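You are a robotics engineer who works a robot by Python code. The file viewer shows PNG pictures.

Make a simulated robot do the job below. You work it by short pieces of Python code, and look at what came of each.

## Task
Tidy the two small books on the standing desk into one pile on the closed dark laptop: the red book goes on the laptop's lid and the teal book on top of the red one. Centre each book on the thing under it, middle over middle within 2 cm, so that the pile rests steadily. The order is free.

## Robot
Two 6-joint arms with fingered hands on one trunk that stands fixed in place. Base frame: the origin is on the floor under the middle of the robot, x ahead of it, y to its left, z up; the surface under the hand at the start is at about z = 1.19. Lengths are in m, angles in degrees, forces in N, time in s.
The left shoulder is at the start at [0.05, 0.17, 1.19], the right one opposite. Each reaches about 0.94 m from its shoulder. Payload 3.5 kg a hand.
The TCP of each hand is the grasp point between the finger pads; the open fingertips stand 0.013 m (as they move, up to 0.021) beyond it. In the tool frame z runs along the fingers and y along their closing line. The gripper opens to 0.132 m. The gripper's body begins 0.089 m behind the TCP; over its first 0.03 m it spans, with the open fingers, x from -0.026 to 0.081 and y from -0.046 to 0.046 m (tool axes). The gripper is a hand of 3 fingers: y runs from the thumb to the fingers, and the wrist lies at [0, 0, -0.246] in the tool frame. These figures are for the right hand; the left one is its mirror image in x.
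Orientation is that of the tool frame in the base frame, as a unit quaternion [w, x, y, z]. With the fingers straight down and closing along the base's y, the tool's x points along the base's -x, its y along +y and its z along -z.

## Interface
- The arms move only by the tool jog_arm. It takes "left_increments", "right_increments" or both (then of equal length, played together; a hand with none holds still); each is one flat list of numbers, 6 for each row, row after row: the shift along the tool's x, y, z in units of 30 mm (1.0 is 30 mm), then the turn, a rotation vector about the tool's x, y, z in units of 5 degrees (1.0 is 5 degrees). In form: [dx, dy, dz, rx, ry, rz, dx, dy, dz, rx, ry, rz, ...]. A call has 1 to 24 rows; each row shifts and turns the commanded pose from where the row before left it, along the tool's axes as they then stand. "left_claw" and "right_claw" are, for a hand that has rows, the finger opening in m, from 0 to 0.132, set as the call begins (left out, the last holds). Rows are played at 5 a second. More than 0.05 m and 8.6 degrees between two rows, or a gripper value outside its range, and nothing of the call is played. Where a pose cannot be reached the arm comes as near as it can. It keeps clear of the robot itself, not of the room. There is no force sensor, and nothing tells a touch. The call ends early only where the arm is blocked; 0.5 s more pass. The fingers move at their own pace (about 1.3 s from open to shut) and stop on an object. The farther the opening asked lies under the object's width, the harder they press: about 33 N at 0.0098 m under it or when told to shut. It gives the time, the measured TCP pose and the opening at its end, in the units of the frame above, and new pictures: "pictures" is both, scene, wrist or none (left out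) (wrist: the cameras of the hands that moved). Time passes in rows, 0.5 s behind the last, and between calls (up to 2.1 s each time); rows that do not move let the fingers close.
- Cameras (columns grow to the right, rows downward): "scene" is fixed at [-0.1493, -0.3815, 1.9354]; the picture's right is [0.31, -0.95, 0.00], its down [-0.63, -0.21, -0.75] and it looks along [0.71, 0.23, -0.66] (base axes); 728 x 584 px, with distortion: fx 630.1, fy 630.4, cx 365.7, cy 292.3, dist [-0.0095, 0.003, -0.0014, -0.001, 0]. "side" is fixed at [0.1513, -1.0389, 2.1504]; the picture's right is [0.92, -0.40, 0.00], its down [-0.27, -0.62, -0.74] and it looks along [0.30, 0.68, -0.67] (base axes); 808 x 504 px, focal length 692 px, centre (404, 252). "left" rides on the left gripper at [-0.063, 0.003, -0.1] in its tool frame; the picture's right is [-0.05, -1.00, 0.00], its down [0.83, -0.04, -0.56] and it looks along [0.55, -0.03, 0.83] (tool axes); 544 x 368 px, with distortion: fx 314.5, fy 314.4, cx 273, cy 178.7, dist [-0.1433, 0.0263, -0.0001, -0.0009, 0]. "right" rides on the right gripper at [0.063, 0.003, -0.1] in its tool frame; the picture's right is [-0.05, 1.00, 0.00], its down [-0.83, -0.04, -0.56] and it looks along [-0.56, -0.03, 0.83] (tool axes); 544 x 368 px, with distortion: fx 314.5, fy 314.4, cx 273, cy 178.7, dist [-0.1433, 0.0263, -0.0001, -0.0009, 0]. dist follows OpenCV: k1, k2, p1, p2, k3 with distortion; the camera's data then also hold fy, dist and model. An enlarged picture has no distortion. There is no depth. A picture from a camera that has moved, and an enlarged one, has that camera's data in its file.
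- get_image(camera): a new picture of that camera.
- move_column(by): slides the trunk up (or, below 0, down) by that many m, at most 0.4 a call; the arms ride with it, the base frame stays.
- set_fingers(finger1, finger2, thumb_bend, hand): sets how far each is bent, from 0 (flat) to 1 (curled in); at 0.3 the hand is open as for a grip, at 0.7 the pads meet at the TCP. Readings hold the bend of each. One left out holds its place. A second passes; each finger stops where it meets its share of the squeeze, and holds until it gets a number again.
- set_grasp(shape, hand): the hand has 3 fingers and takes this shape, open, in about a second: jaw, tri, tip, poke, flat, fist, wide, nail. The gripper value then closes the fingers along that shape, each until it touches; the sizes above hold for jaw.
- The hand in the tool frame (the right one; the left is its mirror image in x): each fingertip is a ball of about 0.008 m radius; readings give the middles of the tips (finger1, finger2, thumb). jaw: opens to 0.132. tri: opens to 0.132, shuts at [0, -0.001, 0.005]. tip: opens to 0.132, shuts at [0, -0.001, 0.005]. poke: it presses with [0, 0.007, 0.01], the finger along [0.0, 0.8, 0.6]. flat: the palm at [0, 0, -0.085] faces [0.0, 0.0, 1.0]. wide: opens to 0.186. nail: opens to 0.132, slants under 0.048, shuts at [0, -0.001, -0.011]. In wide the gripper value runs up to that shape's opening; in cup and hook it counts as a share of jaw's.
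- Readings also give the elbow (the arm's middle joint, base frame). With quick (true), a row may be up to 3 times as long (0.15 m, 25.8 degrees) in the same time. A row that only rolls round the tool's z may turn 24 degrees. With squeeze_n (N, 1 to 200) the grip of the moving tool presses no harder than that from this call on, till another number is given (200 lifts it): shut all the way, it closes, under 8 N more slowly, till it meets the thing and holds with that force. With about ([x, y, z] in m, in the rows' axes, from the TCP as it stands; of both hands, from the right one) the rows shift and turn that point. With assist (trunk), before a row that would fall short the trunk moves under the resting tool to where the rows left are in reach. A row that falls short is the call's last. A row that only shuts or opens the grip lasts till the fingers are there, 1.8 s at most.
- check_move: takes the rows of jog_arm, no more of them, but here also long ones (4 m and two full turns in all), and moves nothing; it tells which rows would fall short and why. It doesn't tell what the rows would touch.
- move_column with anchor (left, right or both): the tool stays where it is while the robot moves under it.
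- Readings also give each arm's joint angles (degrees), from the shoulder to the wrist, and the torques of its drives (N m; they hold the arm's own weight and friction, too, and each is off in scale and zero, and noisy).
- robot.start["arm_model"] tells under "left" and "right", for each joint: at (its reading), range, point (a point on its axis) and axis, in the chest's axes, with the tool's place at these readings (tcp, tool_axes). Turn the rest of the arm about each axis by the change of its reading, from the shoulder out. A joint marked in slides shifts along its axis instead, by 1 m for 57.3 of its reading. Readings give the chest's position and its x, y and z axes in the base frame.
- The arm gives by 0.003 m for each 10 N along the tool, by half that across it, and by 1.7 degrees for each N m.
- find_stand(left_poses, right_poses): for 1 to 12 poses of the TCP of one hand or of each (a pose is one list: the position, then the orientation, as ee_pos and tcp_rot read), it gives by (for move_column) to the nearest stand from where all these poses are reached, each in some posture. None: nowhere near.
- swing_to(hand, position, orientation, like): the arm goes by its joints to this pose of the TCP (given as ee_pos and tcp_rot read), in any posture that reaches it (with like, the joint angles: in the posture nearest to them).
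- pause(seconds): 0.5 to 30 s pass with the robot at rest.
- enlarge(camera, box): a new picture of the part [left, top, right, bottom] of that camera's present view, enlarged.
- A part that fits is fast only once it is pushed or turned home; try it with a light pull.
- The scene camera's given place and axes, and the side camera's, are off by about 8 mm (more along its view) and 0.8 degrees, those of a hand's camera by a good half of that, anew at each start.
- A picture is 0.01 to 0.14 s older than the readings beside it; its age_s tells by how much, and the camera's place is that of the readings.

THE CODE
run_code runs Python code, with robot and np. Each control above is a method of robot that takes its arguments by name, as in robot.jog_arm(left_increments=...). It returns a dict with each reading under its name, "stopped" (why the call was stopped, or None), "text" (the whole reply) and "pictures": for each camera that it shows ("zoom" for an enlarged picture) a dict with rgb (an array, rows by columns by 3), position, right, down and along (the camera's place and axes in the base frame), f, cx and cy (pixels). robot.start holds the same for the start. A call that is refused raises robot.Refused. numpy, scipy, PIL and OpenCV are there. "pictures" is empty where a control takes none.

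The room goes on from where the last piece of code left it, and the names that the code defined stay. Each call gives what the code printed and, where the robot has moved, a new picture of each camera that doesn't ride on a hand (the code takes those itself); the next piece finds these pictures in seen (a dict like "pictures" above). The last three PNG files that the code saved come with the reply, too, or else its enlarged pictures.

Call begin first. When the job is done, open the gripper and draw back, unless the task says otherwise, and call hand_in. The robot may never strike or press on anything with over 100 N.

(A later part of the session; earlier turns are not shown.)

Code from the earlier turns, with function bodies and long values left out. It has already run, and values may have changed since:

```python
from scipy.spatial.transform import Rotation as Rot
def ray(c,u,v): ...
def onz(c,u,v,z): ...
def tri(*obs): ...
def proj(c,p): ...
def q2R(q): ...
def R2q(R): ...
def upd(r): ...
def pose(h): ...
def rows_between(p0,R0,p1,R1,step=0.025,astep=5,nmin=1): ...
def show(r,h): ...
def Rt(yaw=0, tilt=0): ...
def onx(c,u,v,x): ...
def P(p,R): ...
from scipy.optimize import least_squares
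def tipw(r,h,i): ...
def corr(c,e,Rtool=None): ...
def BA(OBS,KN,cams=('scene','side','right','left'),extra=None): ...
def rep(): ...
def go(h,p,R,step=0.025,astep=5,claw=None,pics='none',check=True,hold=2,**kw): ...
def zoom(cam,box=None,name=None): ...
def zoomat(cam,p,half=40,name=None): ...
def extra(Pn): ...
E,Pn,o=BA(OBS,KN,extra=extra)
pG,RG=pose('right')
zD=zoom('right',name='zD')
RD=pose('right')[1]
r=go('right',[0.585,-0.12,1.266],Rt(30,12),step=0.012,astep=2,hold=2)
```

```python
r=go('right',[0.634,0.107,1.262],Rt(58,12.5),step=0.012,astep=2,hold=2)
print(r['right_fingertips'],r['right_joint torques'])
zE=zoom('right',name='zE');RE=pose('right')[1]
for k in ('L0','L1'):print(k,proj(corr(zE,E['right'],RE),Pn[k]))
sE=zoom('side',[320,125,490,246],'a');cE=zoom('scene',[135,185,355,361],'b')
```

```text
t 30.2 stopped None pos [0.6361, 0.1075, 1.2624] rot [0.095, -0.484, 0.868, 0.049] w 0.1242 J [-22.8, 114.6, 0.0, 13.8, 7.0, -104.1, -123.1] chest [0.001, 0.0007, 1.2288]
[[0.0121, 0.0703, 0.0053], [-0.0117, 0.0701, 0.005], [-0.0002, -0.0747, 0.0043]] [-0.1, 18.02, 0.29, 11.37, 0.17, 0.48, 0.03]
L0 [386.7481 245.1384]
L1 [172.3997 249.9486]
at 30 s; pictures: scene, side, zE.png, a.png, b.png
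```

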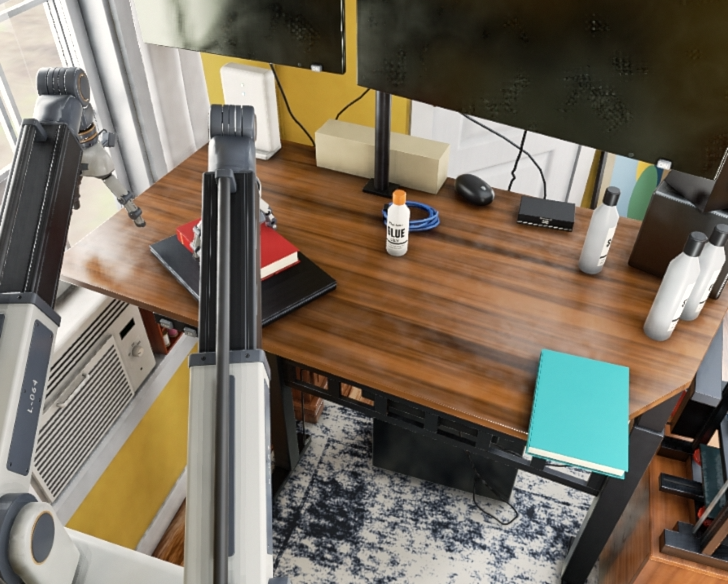

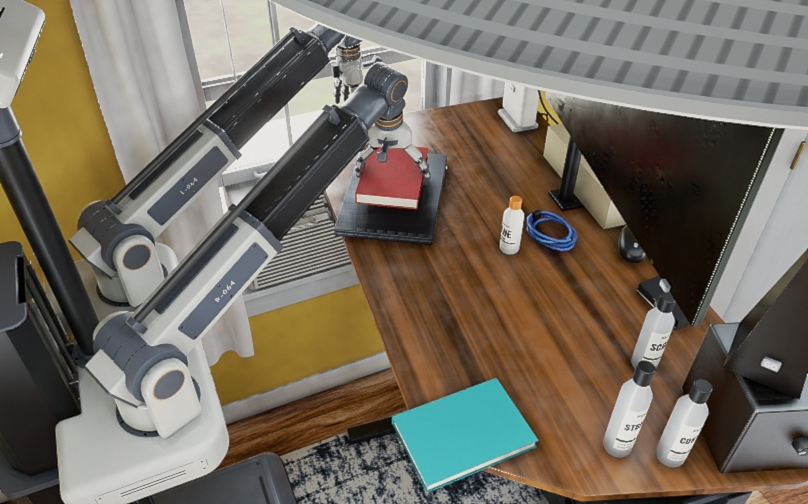

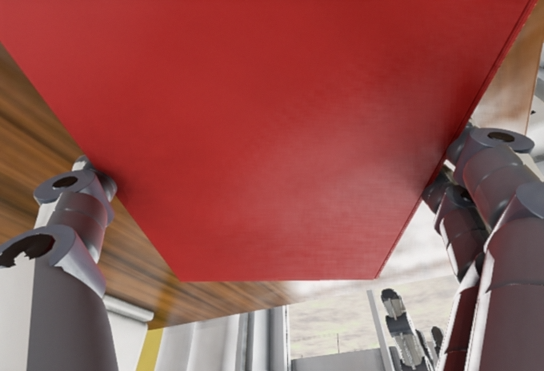

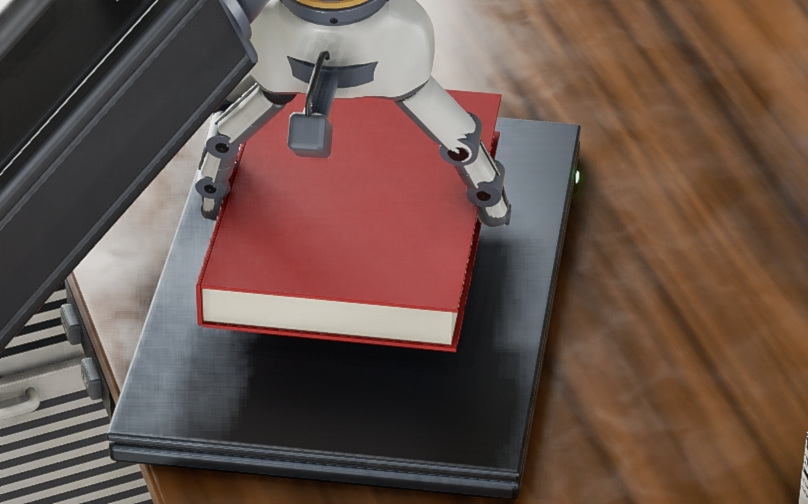

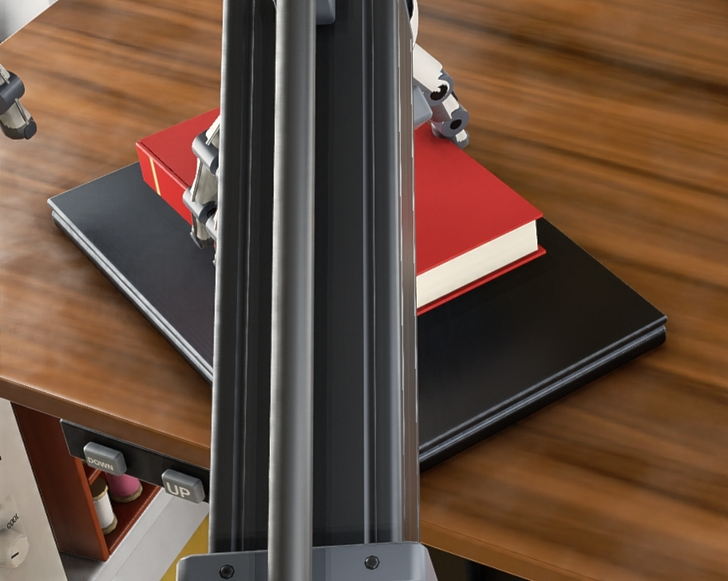

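```python
def fitbook(obs,L,W,T,p0,yaw0,flat=False):
    loc={'0':[L/2,W/2,0],'1':[L/2,-W/2,0],'2':[-L/2,-W/2,0],'3':[-L/2,W/2,0]}
    def f(x):
        R=Rot.from_euler('ZYX',[x[3],0 if flat else x[4],0 if flat else x[5]],degrees=True).as_matrix();res=[]
        for c,k,u,v,sg in obs:
            l=np.array(loc[k[0]],float)
            if k.endswith('b'):l[2]=-T
            res+=list((proj(c,x[:3]+R@l)-[u,v])/sg)
        return res+[x[4]*1e-3,x[5]*1e-3]
    o=least_squares(f,list(p0)+[yaw0,0,0],x_scale=[.001]*3+[1]*3);print('top centre',o.x[:3],'yaw,pitch,roll',o.x[3:],'res',np.round(o.fun,1));return o.x
S_=corr(sE,E['side']);C_=corr(cE,E['scene']);H_=corr(zE,E['right'],RE)
x=fitbook([(S_,'3',197,285,2),(S_,'2',461,309,2),(S_,'1',502,94,2),(S_,'2b',456,351,2),(S_,'3b',198,325,2),(C_,'0',136,142,2),(C_,'2',543,215,2),(C_,'2b',547,251,2),(H_,'0',378,278,2),(H_,'1',179,281,2)],0.194,0.1315,0.0255,[.636,.106,1.27],58)
LC=np.mean([Pn['L%d'%i] for i in range(4)],0);print(LC,pose('right')[0])
```

```text
top centre [0.6343 0.104  1.2712] yaw,pitch,roll [58.1072  0.2652  0.3937] res [ 0.2  0.1 -1.4  0.7  0.7  0.3  0.5 -0.2  0.6  0.2  0.3 -0.3 -0.  -1.1
 -0.5  0.2  0.8  0.1  0.4 -0.2  0.   0. ]
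[0.636  0.1058 1.2147] [0.6361 0.1075 1.2624]
at 30 s; pictures: none, as the robot has not moved
```

```python
pE,RE=pose('right')
r=go('right',[pE[0]+0.0015,pE[1]+0.0015,1.238],RE,step=0.004,hold=2);print(r['right_joint torques'])
def nudge(d,hold=1,**kw):
    p0,R0=pose('right');row=list(R0.T@np.array(d)/0.03)+[0,0,0]
    r=upd(robot.jog_arm(right_increments=[float(v) for v in row]+[0.0]*6*hold,**kw));print(r['stopped'],r['right_ee_pos'],r['right_tcp_rot'],r['right_joint torques']);return r
for i in range(4):
    r=nudge([0,0,-0.002])
zE=zoom('right',name='zE');RE=pose('right')[1]
sE=zoom('side',[320,125,490,246],'a');cE=zoom('scene',[135,185,355,361],'b')
```

```text
t 32.0 stopped None pos [0.6357, 0.1094, 1.2375] rot [0.095, -0.484, 0.868, 0.049] w 0.1242 J [-22.9, 112.5, 0.0, 13.3, 6.9, -102.0, -123.3] chest [0.001, 0.0007, 1.2288]
[-0.13, 18.73, 0.22, 10.5, 0.08, 0.56, 0.06]
None [0.6361, 0.1094, 1.2353] [0.095, -0.484, 0.868, 0.049] [-0.1, 18.12, 0.42, 10.95, 0.09, 0.7, 0.07]
None [0.6351, 0.1098, 1.2329] [0.095, -0.484, 0.868, 0.049] [-0.26, 18.05, 0.21, 10.49, 0.07, 0.65, 0.04]
None [0.6356, 0.1091, 1.2325] [0.097, -0.484, 0.869, 0.048] [-0.7, 16.7, 0.09, 8.66, 0.13, 0.2, 0.14]
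None [0.6352, 0.1089, 1.2322] [0.098, -0.484, 0.868, 0.045] [0.4, 14.48, 0.43, 7.77, -0.11, -0.16, 0.1]
at 34 s; pictures: scene, side, zE.png, a.png, b.png
```

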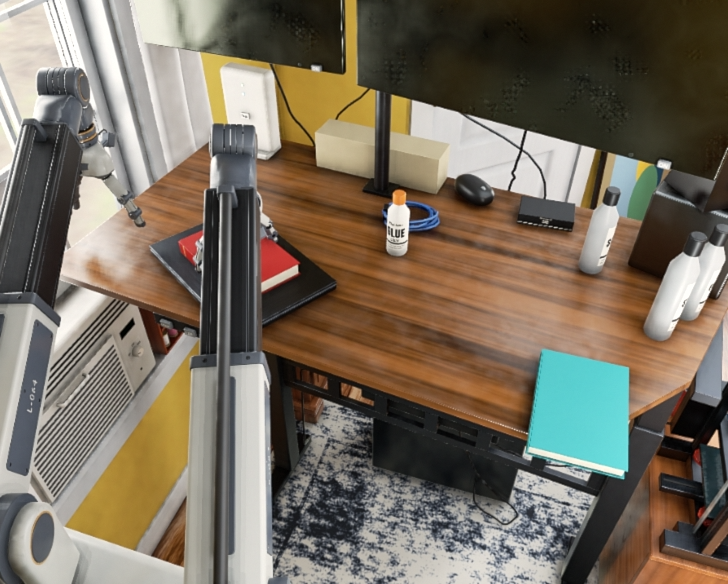

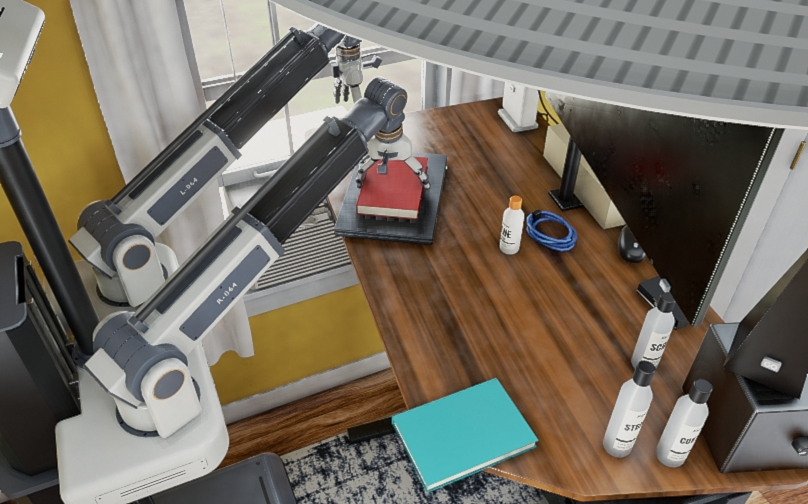

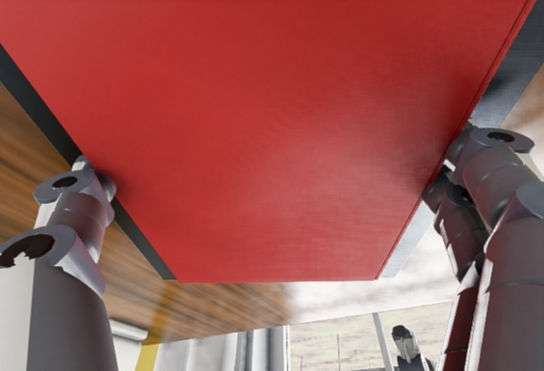

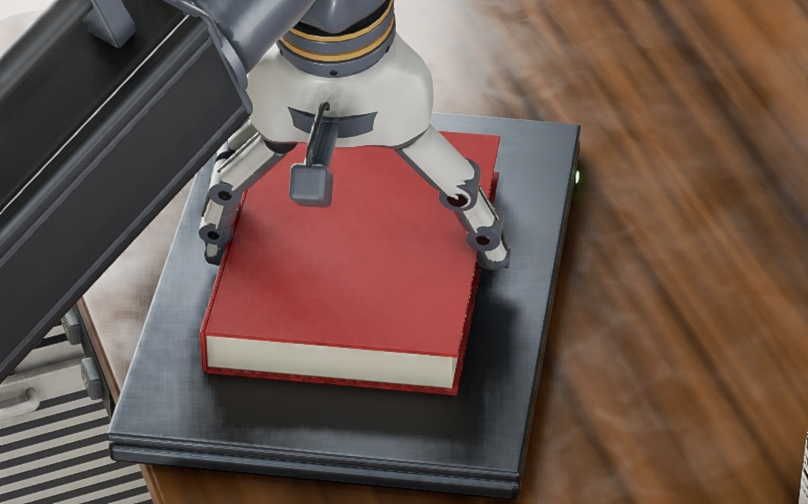

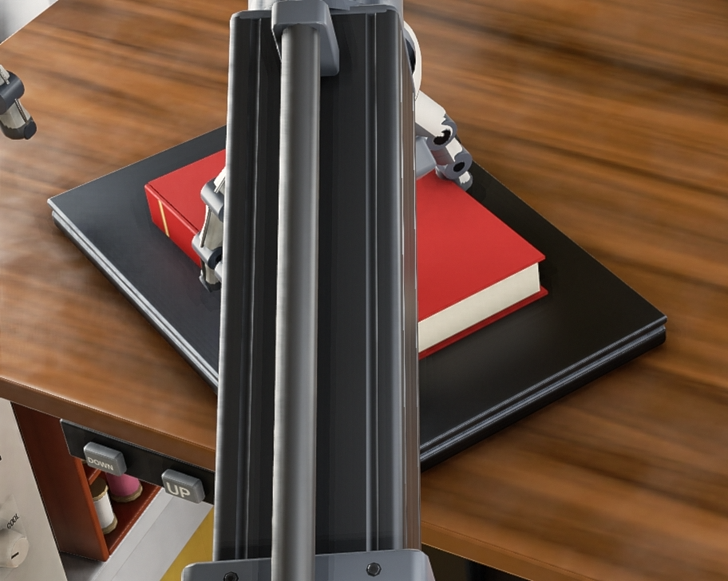

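```python
r=upd(robot.jog_arm(right_increments=[0.0]*6*5,right_claw=0.162));show(r,'right');print(r['right_fingertips'])
p0,R0=pose('right')
r=go('right',[p0[0]-0.003,p0[1]-0.003,1.285],Rt(58,14),step=0.008,hold=1)
zE=zoom('right',name='zE');RE=pose('right')[1]
r=go('right',[0.56,-0.15,1.29],Rt(25,15),step=0.025,astep=4,hold=0)
r=go('right',[0.50,-0.44,1.29],Rt(0,15),step=0.025,astep=4,hold=2)
sF=zoom('side',[320,125,490,246],'a');cF=zoom('scene',[135,185,355,361],'b')
```

```text
t 36.3 stopped None pos [0.6349, 0.1082, 1.2292] rot [0.095, -0.484, 0.868, 0.05] w 0.1635 J [-22.9, 111.9, 0.0, 13.1, 6.9, -101.3, -123.3] chest [0.0014, 0.0007, 1.2299]
[[0.0117, 0.0891, -0.0032], [-0.012, 0.0884, -0.0044], [0.0001, -0.0896, -0.006]]
t 38.1 stopped None pos [0.6332, 0.1048, 1.2852] rot [0.11, -0.479, 0.869, 0.059] w 0.1635 J [-22.2, 116.6, 0.0, 13.8, 8.4, -104.6, -122.6] chest [0.0013, 0.0006, 1.2299]
t 41.7 stopped None pos [0.5601, -0.1491, 1.289] rot [0.126, -0.215, 0.968, 0.03] w 0.1635 J [0.9, 123.6, 0.0, 7.0, 7.1, -110.0, -112.8] chest [0.0017, 0.0003, 1.229]
t 45.3 stopped None pos [0.4995, -0.4399, 1.2927] rot [0.131, 0.001, 0.991, -0.004] w 0.1636 J [35.0, 122.9, 0.0, 7.9, 8.7, -110.0, -120.9] chest [0.0016, -0.0001, 1.229]
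at 45 s; pictures: scene, side, zE.png, a.png, b.png
```

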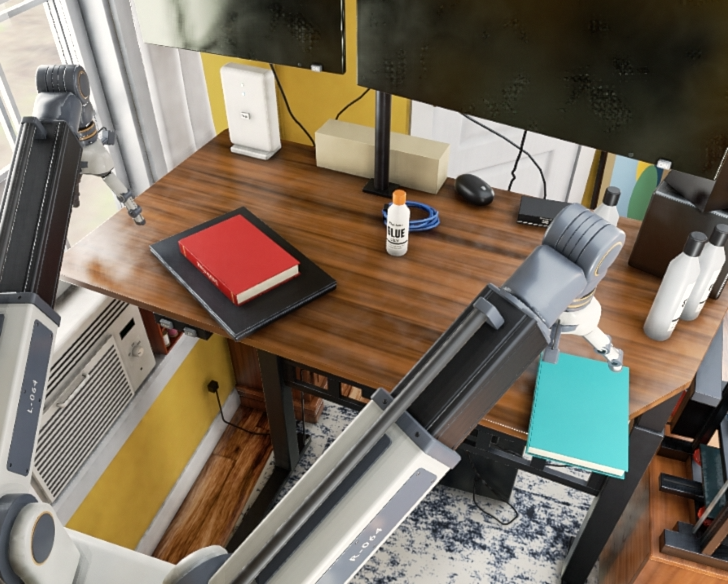

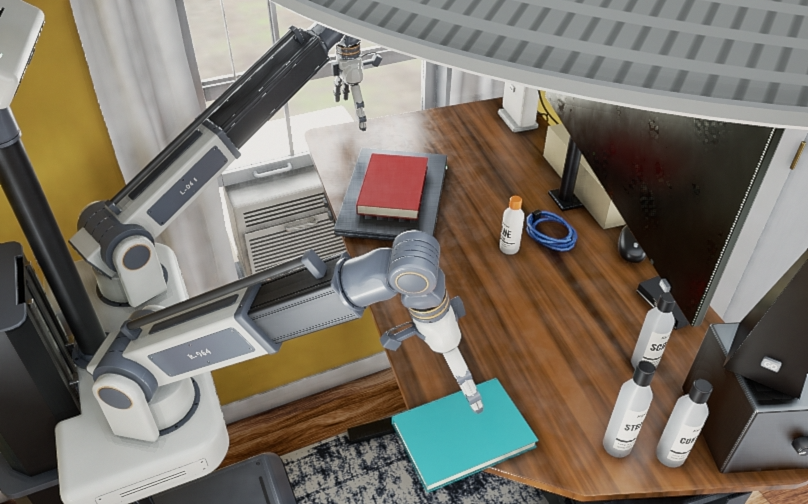

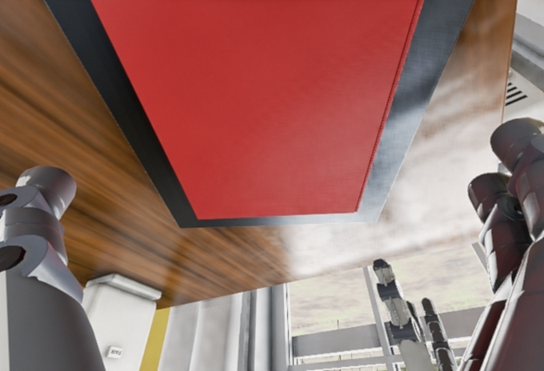

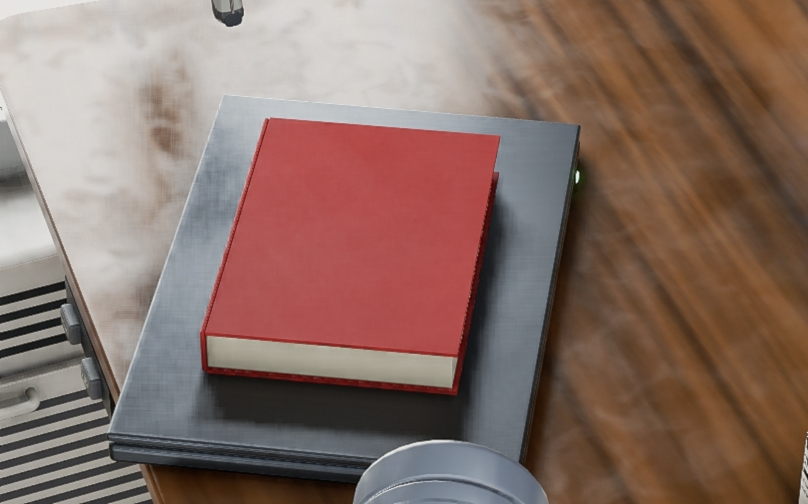

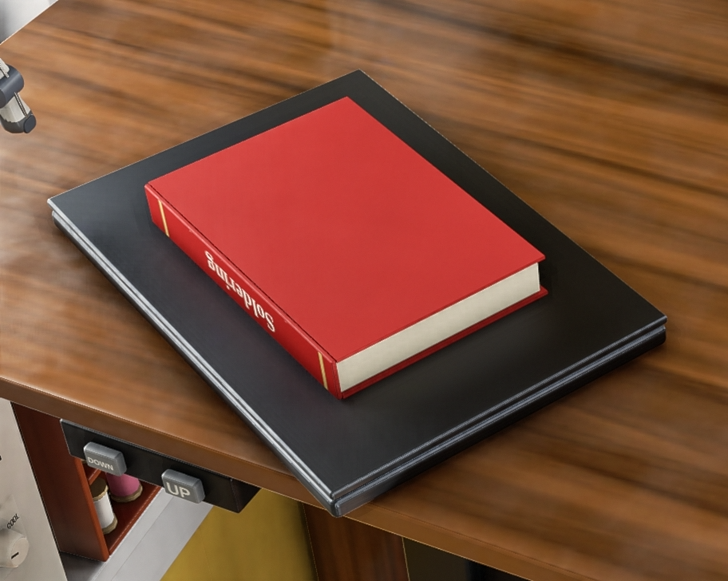

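```python
S_=corr(sF,E['side']);C_=corr(cF,E['scene']);H_=corr(zE,E['right'],RE)
xr=fitbook([(S_,'0',266,118,2),(S_,'1',500,136,2),(S_,'2',461,356,2),(S_,'3',201,333,2),(S_,'2b',457,394,2),(C_,'0',144,185,2),(C_,'1',347,97,2),(C_,'2',545,258,2),(C_,'3',333,364,2),(C_,'2b',548,292,2),(H_,'0',358,212,1),(H_,'1',197,219,1)],0.194,0.1315,0.0255,[.636,.106,1.24],58)
print('offset to laptop',xr[:3]-LC)
for k in ('L0','L1'):print(k,proj(H_,Pn[k]))
r=go('right',[0.492,-0.5063,1.25],Rt(-0.2,12),claw=0.155,step=0.012)
zT=zoom('right',name='zT');RT=pose('right')[1]
for k in ('t0','t1'):print(k,proj(corr(zT,E['right'],RT),Pn[k]))
sT=zoomat('side',[0.493,-0.506,1.22],65,'a');cT=zoomat('scene',[0.493,-0.506,1.22],80,'b')
for i in range(4):print(proj(corr(sT,E['side']),Pn['t%d'%i]),proj(corr(cT,E['scene']),Pn['t%d'%i]))
```

```text
top centre [0.6355 0.1061 1.2408] yaw,pitch,roll [58.5035 -0.4867 -0.1443] res [ 0.2 -0.6  0.6 -0.4 -0.9 -0.1  0.5  0.4  0.7  0.3  0.2 -0.3  0.3 -0.5
 -0.2 -0.8 -0.3 -0.1 -0.2  0.5  0.7 -0.6  0.3 -0.8 -0.  -0. ]
offset to laptop [-0.0005  0.0003  0.026 ]
L0 [377.902  220.3199]
L1 [179.1062 227.1833]
t 47.2 stopped None pos [0.4928, -0.5059, 1.2495] rot [0.105, 0.0, 0.994, 0.0] w 0.1542 J [40.8, 117.1, 0.0, 9.0, 8.2, -107.8, -127.6] chest [0.0016, -0.0001, 1.229]
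t0 [363.5811 221.2271]
t1 [195.6997 227.3756]
[529.5392  71.1259] [221.0383 101.1693]
[692.4155 311.3885] [536.0617 168.9984]
[261.5143 484.8102] [530.9179 544.4768]
[126.1703 219.4541] [166.838  453.0339]
at 47 s; pictures: scene, side, zT.png, a.png, b.png
```

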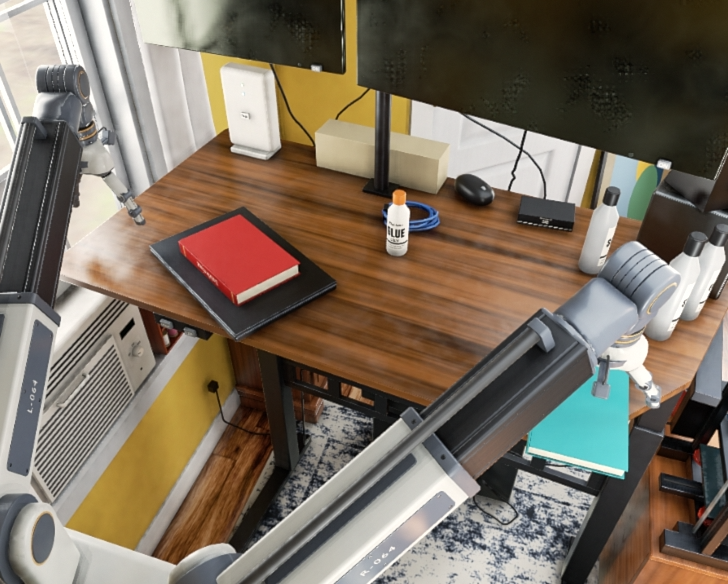

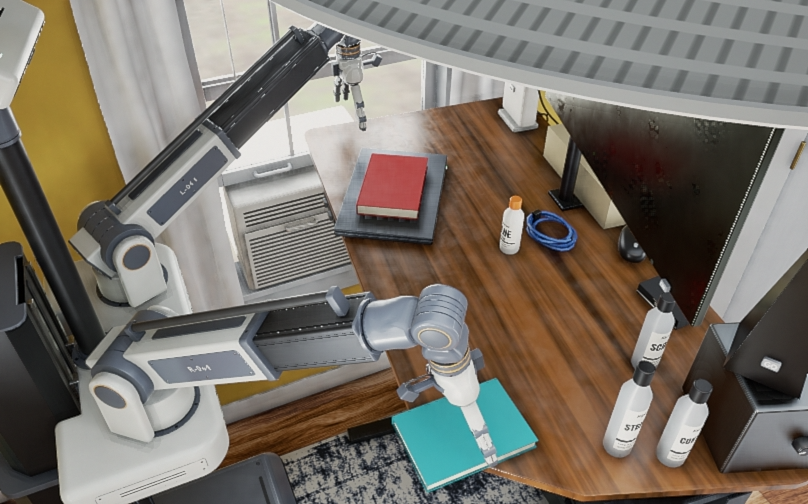

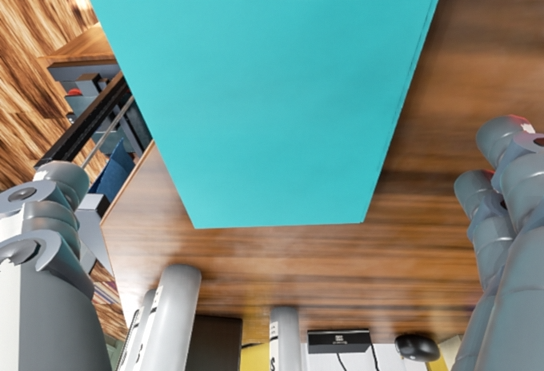

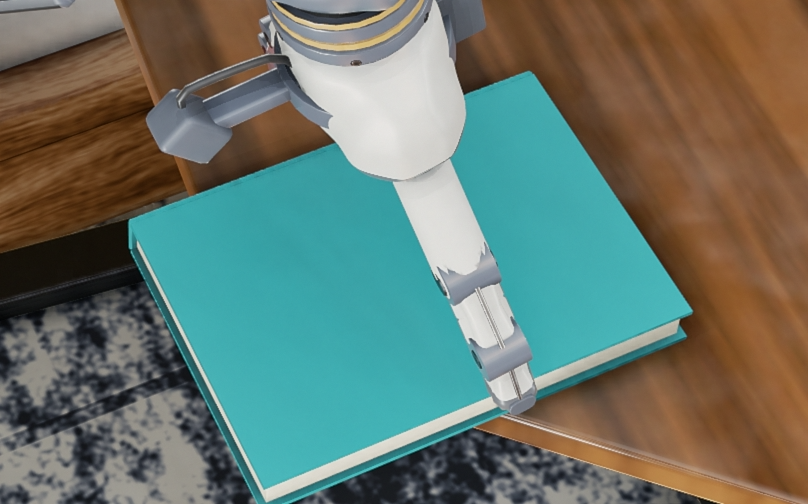

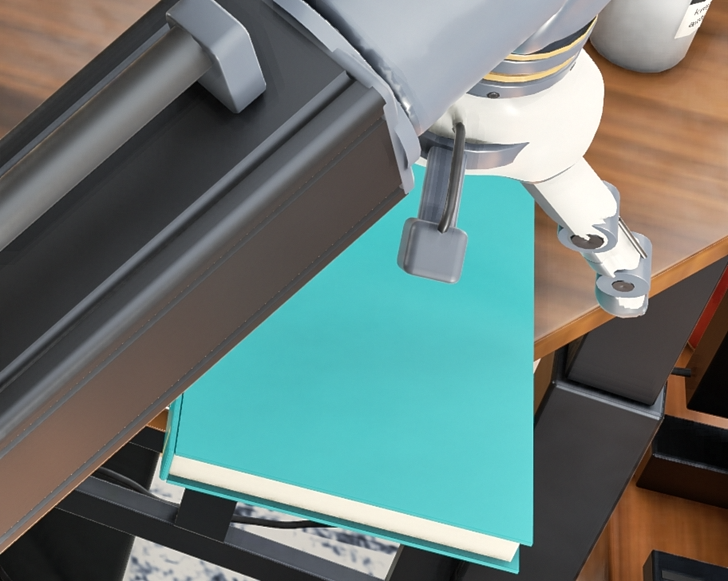

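```python
r=go('right',[0.4925,-0.5060,1.2105],Rt(-0.2,11),claw=0.150,step=0.005)
print(r['right_fingertips'],r['right_bend'],r['right_joint torques'])
for i in range(3):print(tipw(r,'right',i))
zT=zoom('right',name='zT');RT=pose('right')[1]
for k in ('t0','t1'):print(k,proj(corr(zT,E['right'],RT),Pn[k]))
sT=zoomat('side',[0.493,-0.506,1.21],65,'a')
```

```text
t 49.7 stopped None pos [0.4917, -0.5065, 1.2103] rot [0.093, 0.001, 0.996, 0.002] w 0.1482 J [40.5, 113.5, 0.0, 8.4, 7.3, -105.3, -128.0] chest [0.0016, -0.0002, 1.229]
[[0.0117, 0.0832, -0.0005], [-0.0123, 0.0831, 0.0002], [-0.0005, -0.084, -0.0012]] [0.22, 0.22, 0.19] [-0.53, 12.56, 0.23, 9.07, -0.06, 0.38, 0.08]
[ 0.4802 -0.4233  1.209 ]
[ 0.504  -0.4234  1.2127]
[ 0.4918 -0.5905  1.2112]
t0 [378.6298 274.2709]
t1 [183.3667 280.5142]
at 50 s; pictures: scene, side, zT.png, a.png
```

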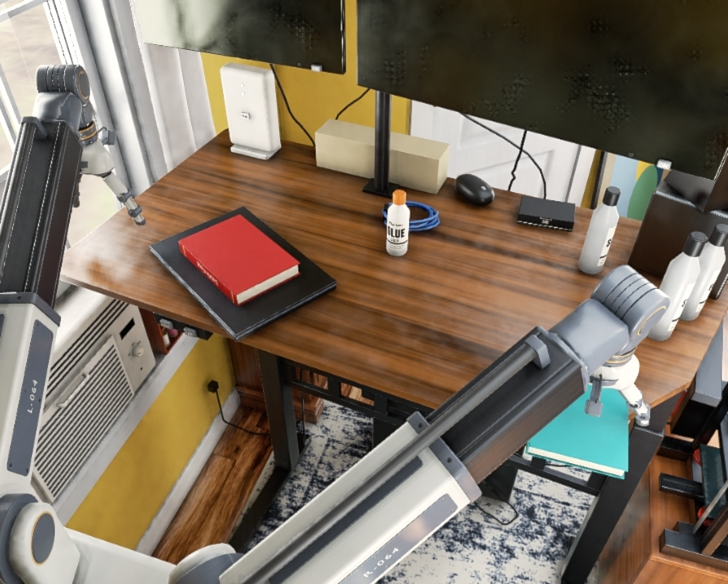

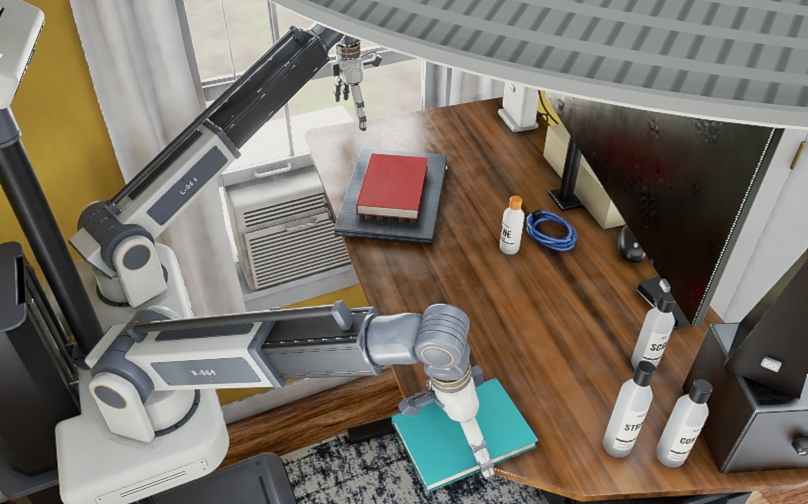

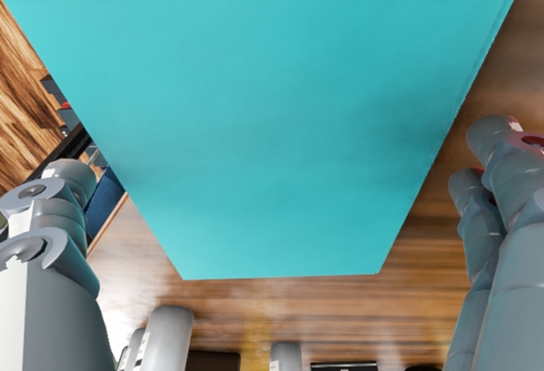

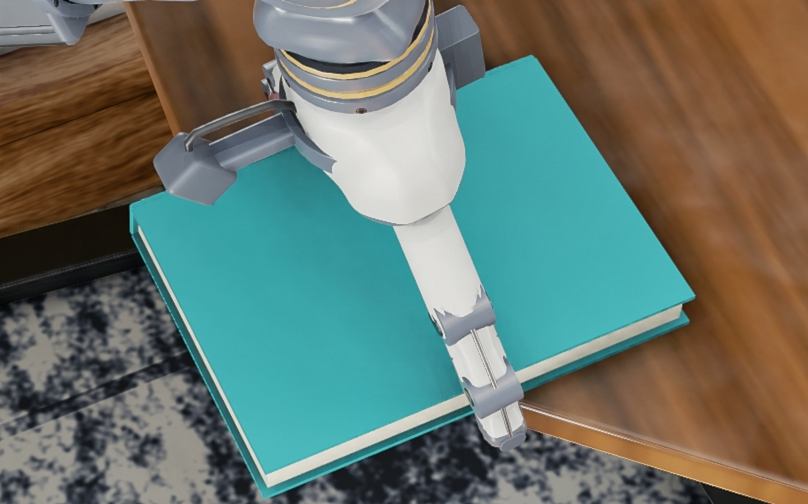

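```python
r=nudge([0.001,0,-0.0005])
r=upd(robot.jog_arm(right_increments=[0.0]*6*6,right_claw=0.10,squeeze_n=30));show(r,'right');print(r['right_fingertips'],r['right_joint torques'])
for i in range(3):print(tipw(r,'right',i))
zG=zoom('right',name='zG');pG,RG=pose('right')
if 0.118<r['right_width']<0.135:
    r=go('right',pG+[0,0,0.015],RG,step=0.003,hold=3)
    print(r['right_fingertips'],r['right_joint torques'])
zT=zoom('right',name='zT');RT=pose('right')[1]
sT=zoomat('side',[0.493,-0.506,1.21],65,'a')
```

```text
None [0.4925, -0.5068, 1.2107] [0.093, 0.001, 0.996, 0.002] [-0.39, 12.33, 0.44, 9.38, -0.09, 0.34, 0.05]
t 52.1 stopped None pos [0.4923, -0.5057, 1.2128] rot [0.092, 0.0, 0.996, -0.003] w 0.1236 J [40.2, 113.5, 0.0, 8.3, 7.0, -105.0, -127.9] chest [0.0015, 0.0003, 1.229]
[[0.0124, 0.0691, 0.0054], [-0.0117, 0.0677, 0.0051], [0.0004, -0.0752, 0.0039]] [1.01, 11.78, 0.24, 10.1, -0.3, 0.47, 0.09]
[ 0.4811 -0.4366  1.2048]
[ 0.5048 -0.438   1.2095]
[ 0.4926 -0.5809  1.2093]
t 54.6 stopped None pos [0.4923, -0.5064, 1.2255] rot [0.093, 0.001, 0.996, 0.001] w 0.124 J [40.5, 114.9, 0.0, 8.7, 7.4, -106.6, -127.8] chest [0.0014, -0.0006, 1.2287]
[[0.0124, 0.0691, 0.0054], [-0.0117, 0.0677, 0.0051], [0.0004, -0.0752, 0.0039]] [-0.04, 14.8, 0.12, 10.84, 0.1, 0.43, 0.06]
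at 55 s; pictures: scene, side, zG.png, zT.png, a.png
```

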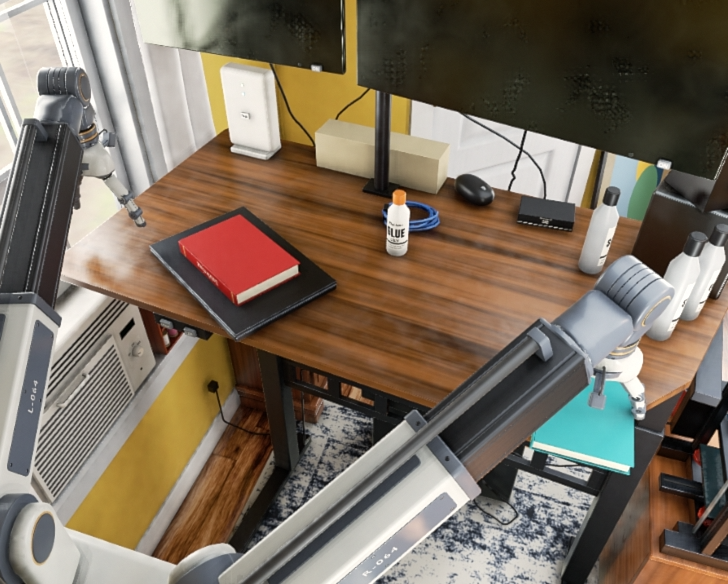

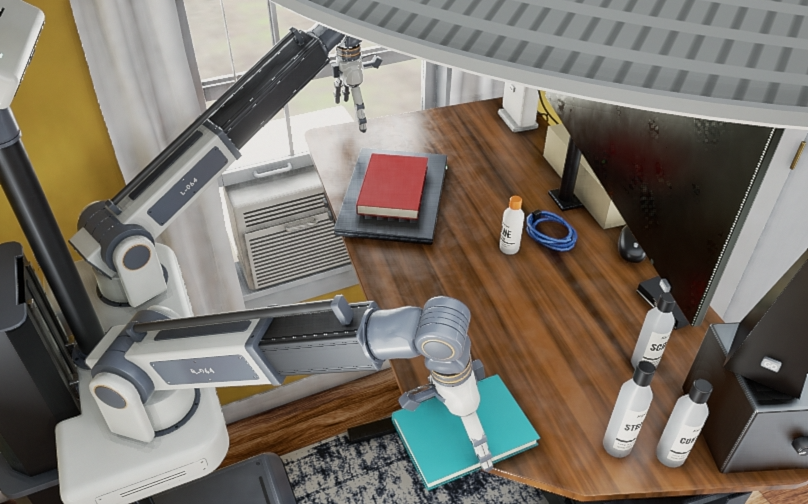

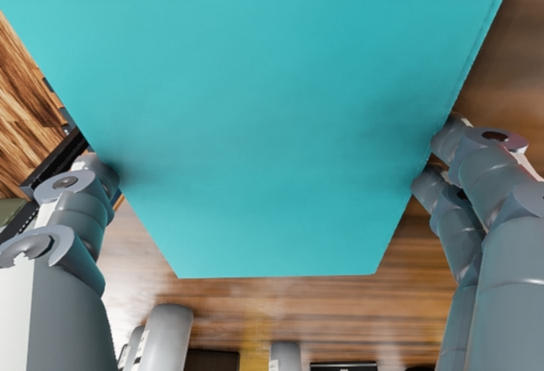

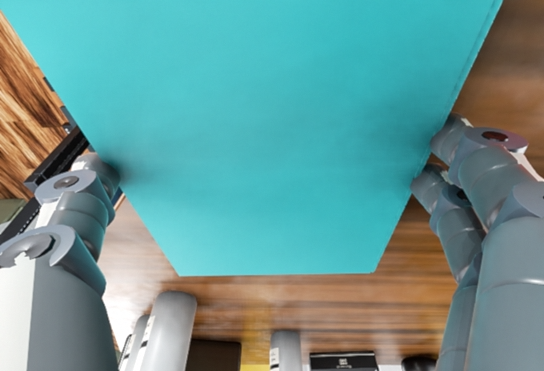

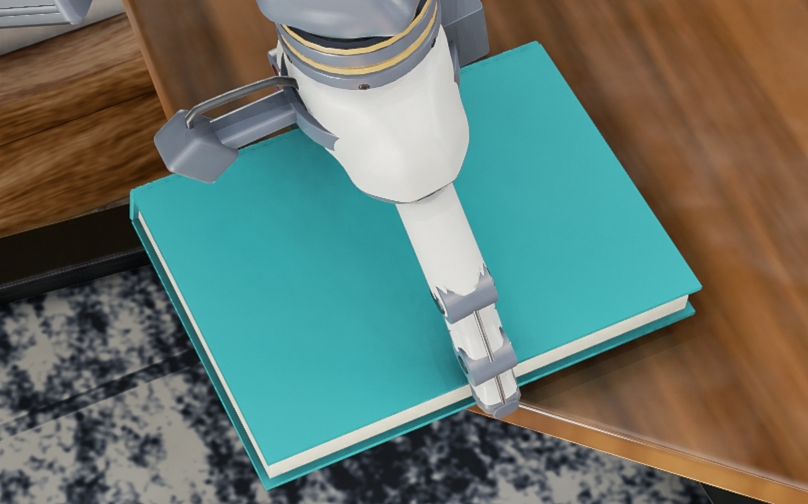

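```python
r=go('right',[0.57,-0.33,1.232],Rt(8,11),step=0.010,astep=2,hold=2)
print(r['right_fingertips'],r['right_joint torques'])
zT2=zoom('right',name='zT2');RT2=pose('right')[1]
sT=zoomat('side',[0.57,-0.33,1.23],65,'a')
def tealedge(z):
    a=z['rgb'].astype(int);m=(a[...,1]-a[...,0]>50)&(a[...,2]-a[...,0]>50)
    return [int(np.max(np.nonzero(m[:,u])[0])) for u in (200,280,360)],[(int(np.nonzero(m[v])[0].min()),int(np.nonzero(m[v])[0].max())) for v in (40,100)]
for z in (zG,zT,zT2):print(tealedge(z))
```

```text
t 59.1 stopped None pos [0.5708, -0.3289, 1.2326] rot [0.099, -0.069, 0.993, 0.008] w 0.1239 J [19.5, 116.3, 0.0, 7.8, 5.7, -106.0, -115.3] chest [0.0015, -0.0003, 1.2287]
[[0.0124, 0.0691, 0.0054], [-0.0117, 0.0677, 0.0051], [0.0004, -0.0752, 0.0039]] [0.45, 14.93, 0.35, 11.44, 0.07, 0.52, 0.02]
([277, 275, 274], [(22, 483), (61, 454)])
([274, 273, 272], [(22, 483), (62, 454)])
([273, 272, 271], [(23, 484), (63, 455)])
at 59 s; pictures: scene, side, zT2.png, a.png
```

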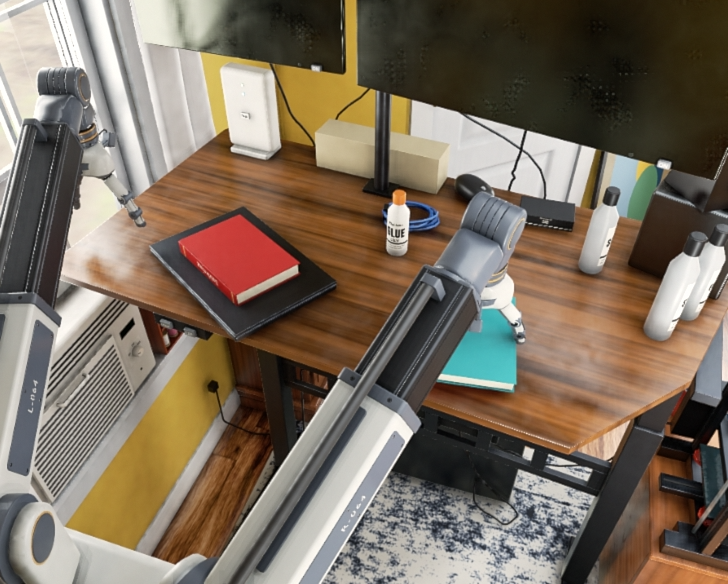

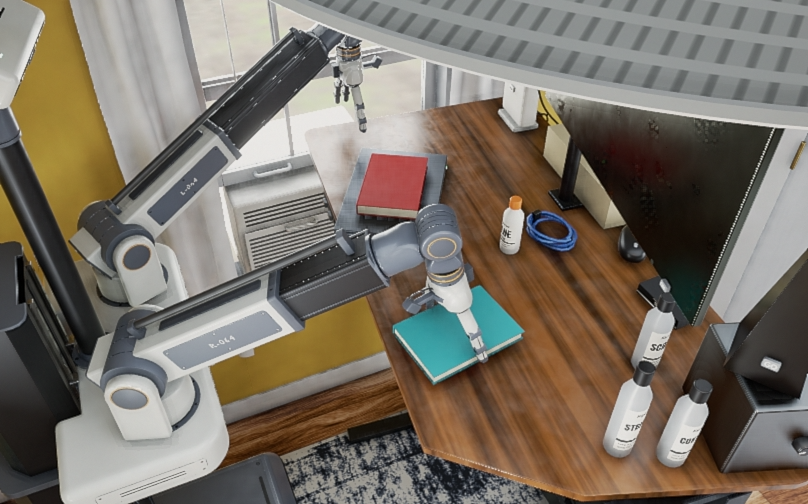

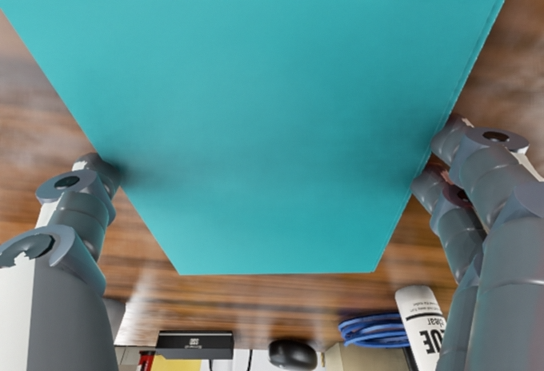

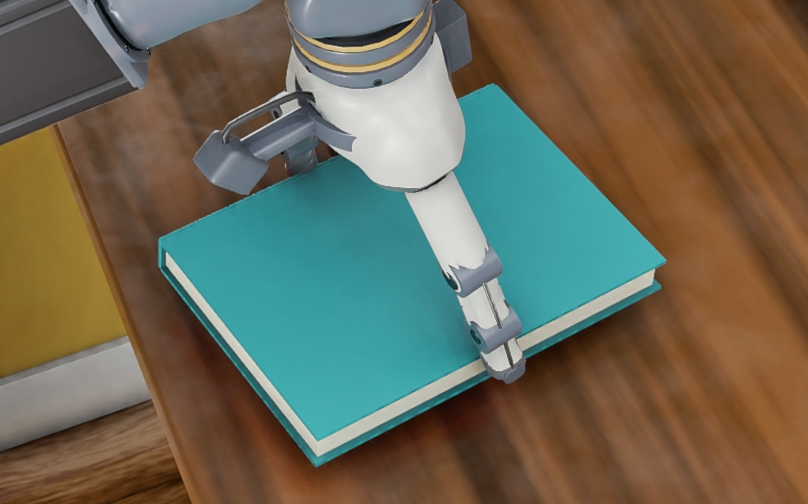

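```python
r=go('right',[0.575,-0.31,1.283],Rt(10,12),step=0.007,astep=2,hold=1)
r=go('right',[0.585,-0.12,1.284],Rt(32,12),step=0.012,astep=2,hold=1)
z_=zoom('right');e=tealedge(z_);print(e)
if abs(e[0][1]-272)<6:
    r=go('right',[0.633,0.108,1.283],Rt(58.3,12),step=0.012,astep=2,hold=2)
print(r['right_fingertips'],r['right_joint torques'])
zE=zoom('right',name='zE');RE=pose('right')[1];print(tealedge(zE))
sE=zoom('side',[320,125,490,246],'a');cE=zoom('scene',[135,185,355,361],'b')
```

```text
t 61.2 stopped None pos [0.5746, -0.3106, 1.2828] rot [0.102, -0.086, 0.991, 0.008] w 0.1236 J [17.4, 120.9, 0.0, 9.1, 5.6, -110.3, -114.9] chest [0.0016, -0.0002, 1.2287]
t 65.1 stopped None pos [0.5857, -0.1205, 1.2844] rot [0.101, -0.272, 0.956, 0.027] w 0.1236 J [-2.7, 121.3, 0.0, 8.8, 6.2, -110.6, -116.5] chest [0.0013, 0.0008, 1.2284]
([272, 271, 271], [(24, 484), (64, 455)])
t 70.2 stopped None pos [0.631, 0.1078, 1.284] rot [0.091, -0.486, 0.868, 0.052] w 0.1236 J [-22.9, 116.3, 0.0, 14.3, 7.2, -106.3, -122.8] chest [0.0014, 0.0012, 1.2284]
[[0.0124, 0.0691, 0.0054], [-0.0117, 0.0677, 0.0051], [0.0004, -0.0752, 0.0039]] [0.18, 17.81, 0.48, 11.44, 0.08, 0.47, 0.03]
([271, 270, 269], [(24, 483), (65, 453)])
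at 70 s; pictures: scene, side, zE.png, a.png, b.png
```

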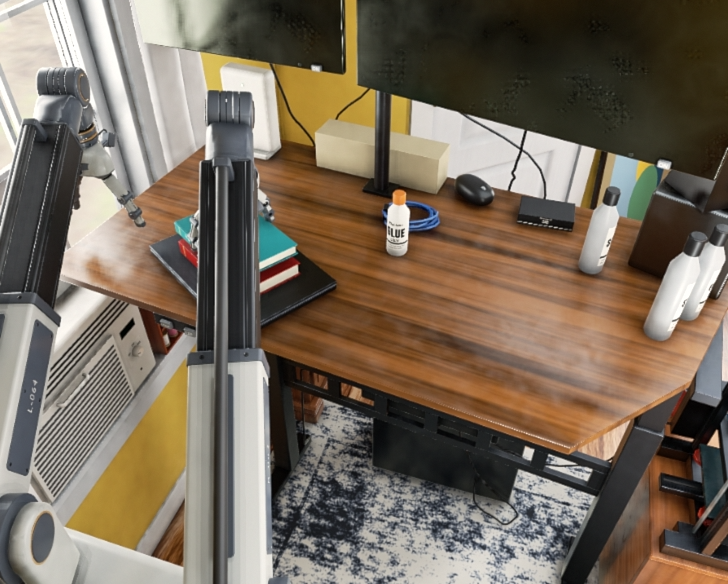

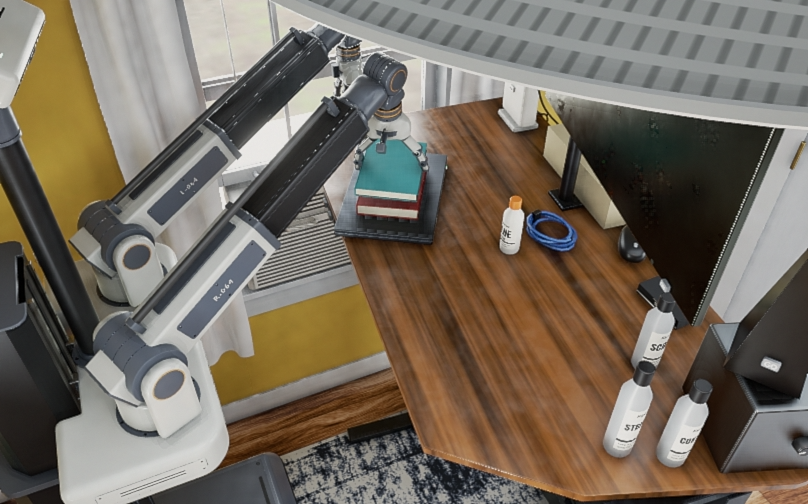

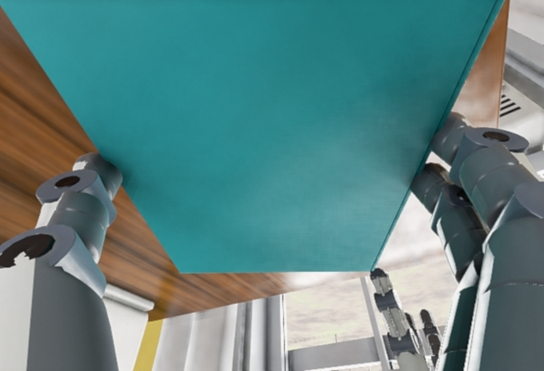

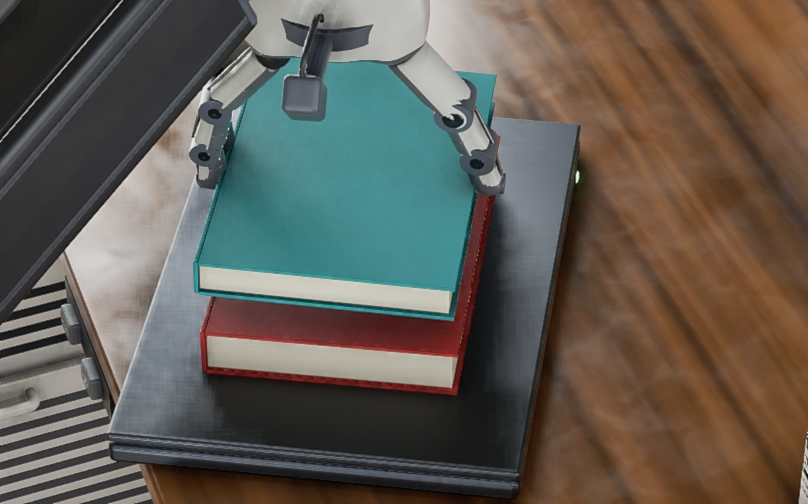

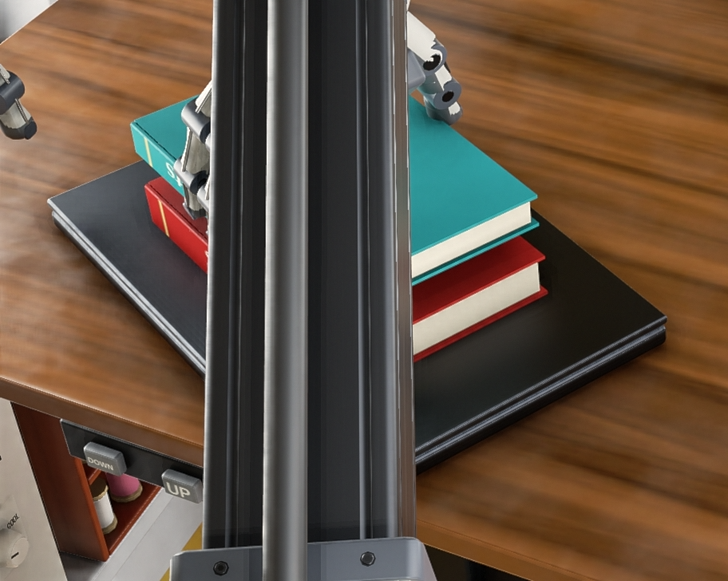

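```python
S_=corr(sE,E['side']);C_=corr(cE,E['scene']);H_=corr(zE,E['right'],RE)
xt=fitbook([(S_,'3',194,262,2),(S_,'2',458,288,2),(S_,'1',497,75,2),(S_,'2b',454,320,2),(S_,'3b',195,292,2),(C_,'0',130,123,2),(C_,'2',537,196,2),(C_,'2b',539,224,2),(H_,'0',373,270,2),(H_,'1',181,273,2)],0.1905,0.1305,0.020,[.636,.106,1.28],58)
d=xr[:3]-xt[:3];gap=xt[2]-0.020-xr[2];print(d,gap)
pE,RE=pose('right')
assert np.linalg.norm(d[:2])<0.012 and 0.015<gap<0.03
r=go('right',[pE[0]+d[0],pE[1]+d[1],pE[2]-gap+0.006],RE,step=0.004,hold=2);print(r['right_joint torques'])
t0=r['right_joint torques'][1]
for i in range(7):
    r=nudge([0,0,-0.0015])
    if r['right_joint torques'][1]<t0-2.0:break
zE=zoom('right',name='zE');RE=pose('right')[1]
sE=zoom('side',[320,125,490,246],'a');cE=zoom('scene',[135,185,355,361],'b')
```

```text
top centre [0.6324 0.1049 1.2846] yaw,pitch,roll [58.6201  0.0008  1.2681] res [ 0.6 -0.2 -1.1  0.1  0.2  0.3  0.1  0.1  0.5  0.7 -0.2 -0.2 -0.3 -1.1
 -0.3  0.4  0.8  0.2 -0.7 -0.5  0.   0. ]
[ 0.0031  0.0012 -0.0439] 0.023853251061481284
t 71.7 stopped None pos [0.6342, 0.1091, 1.2653] rot [0.091, -0.486, 0.868, 0.052] w 0.1236 J [-22.9, 114.9, 0.0, 14.0, 7.2, -104.9, -123.0] chest [0.0014, 0.0012, 1.2284]
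[-0.01, 17.77, 0.26, 11.25, 0.07, 0.53, 0.07]
None [0.6344, 0.1098, 1.2647] [0.091, -0.486, 0.868, 0.052] [-0.3, 17.89, 0.4, 11.27, 0.04, 0.5, 0.08]
None [0.6347, 0.108, 1.2637] [0.091, -0.486, 0.868, 0.052] [0.41, 17.19, 0.14, 11.15, 0.07, 0.59, 0.02]
None [0.6344, 0.1092, 1.261] [0.091, -0.486, 0.868, 0.052] [-0.42, 17.06, 0.29, 11.34, 0.04, 0.52, 0.04]
None [0.6338, 0.1098, 1.2597] [0.092, -0.486, 0.868, 0.051] [-0.55, 16.11, 0.41, 9.77, 0.02, 0.42, 0.03]
None [0.6342, 0.1096, 1.2593] [0.092, -0.485, 0.868, 0.049] [0.13, 14.53, 0.3, 9.52, -0.14, 0.39, 0.04]
at 75 s; pictures: scene, side, zE.png, a.png, b.png
```

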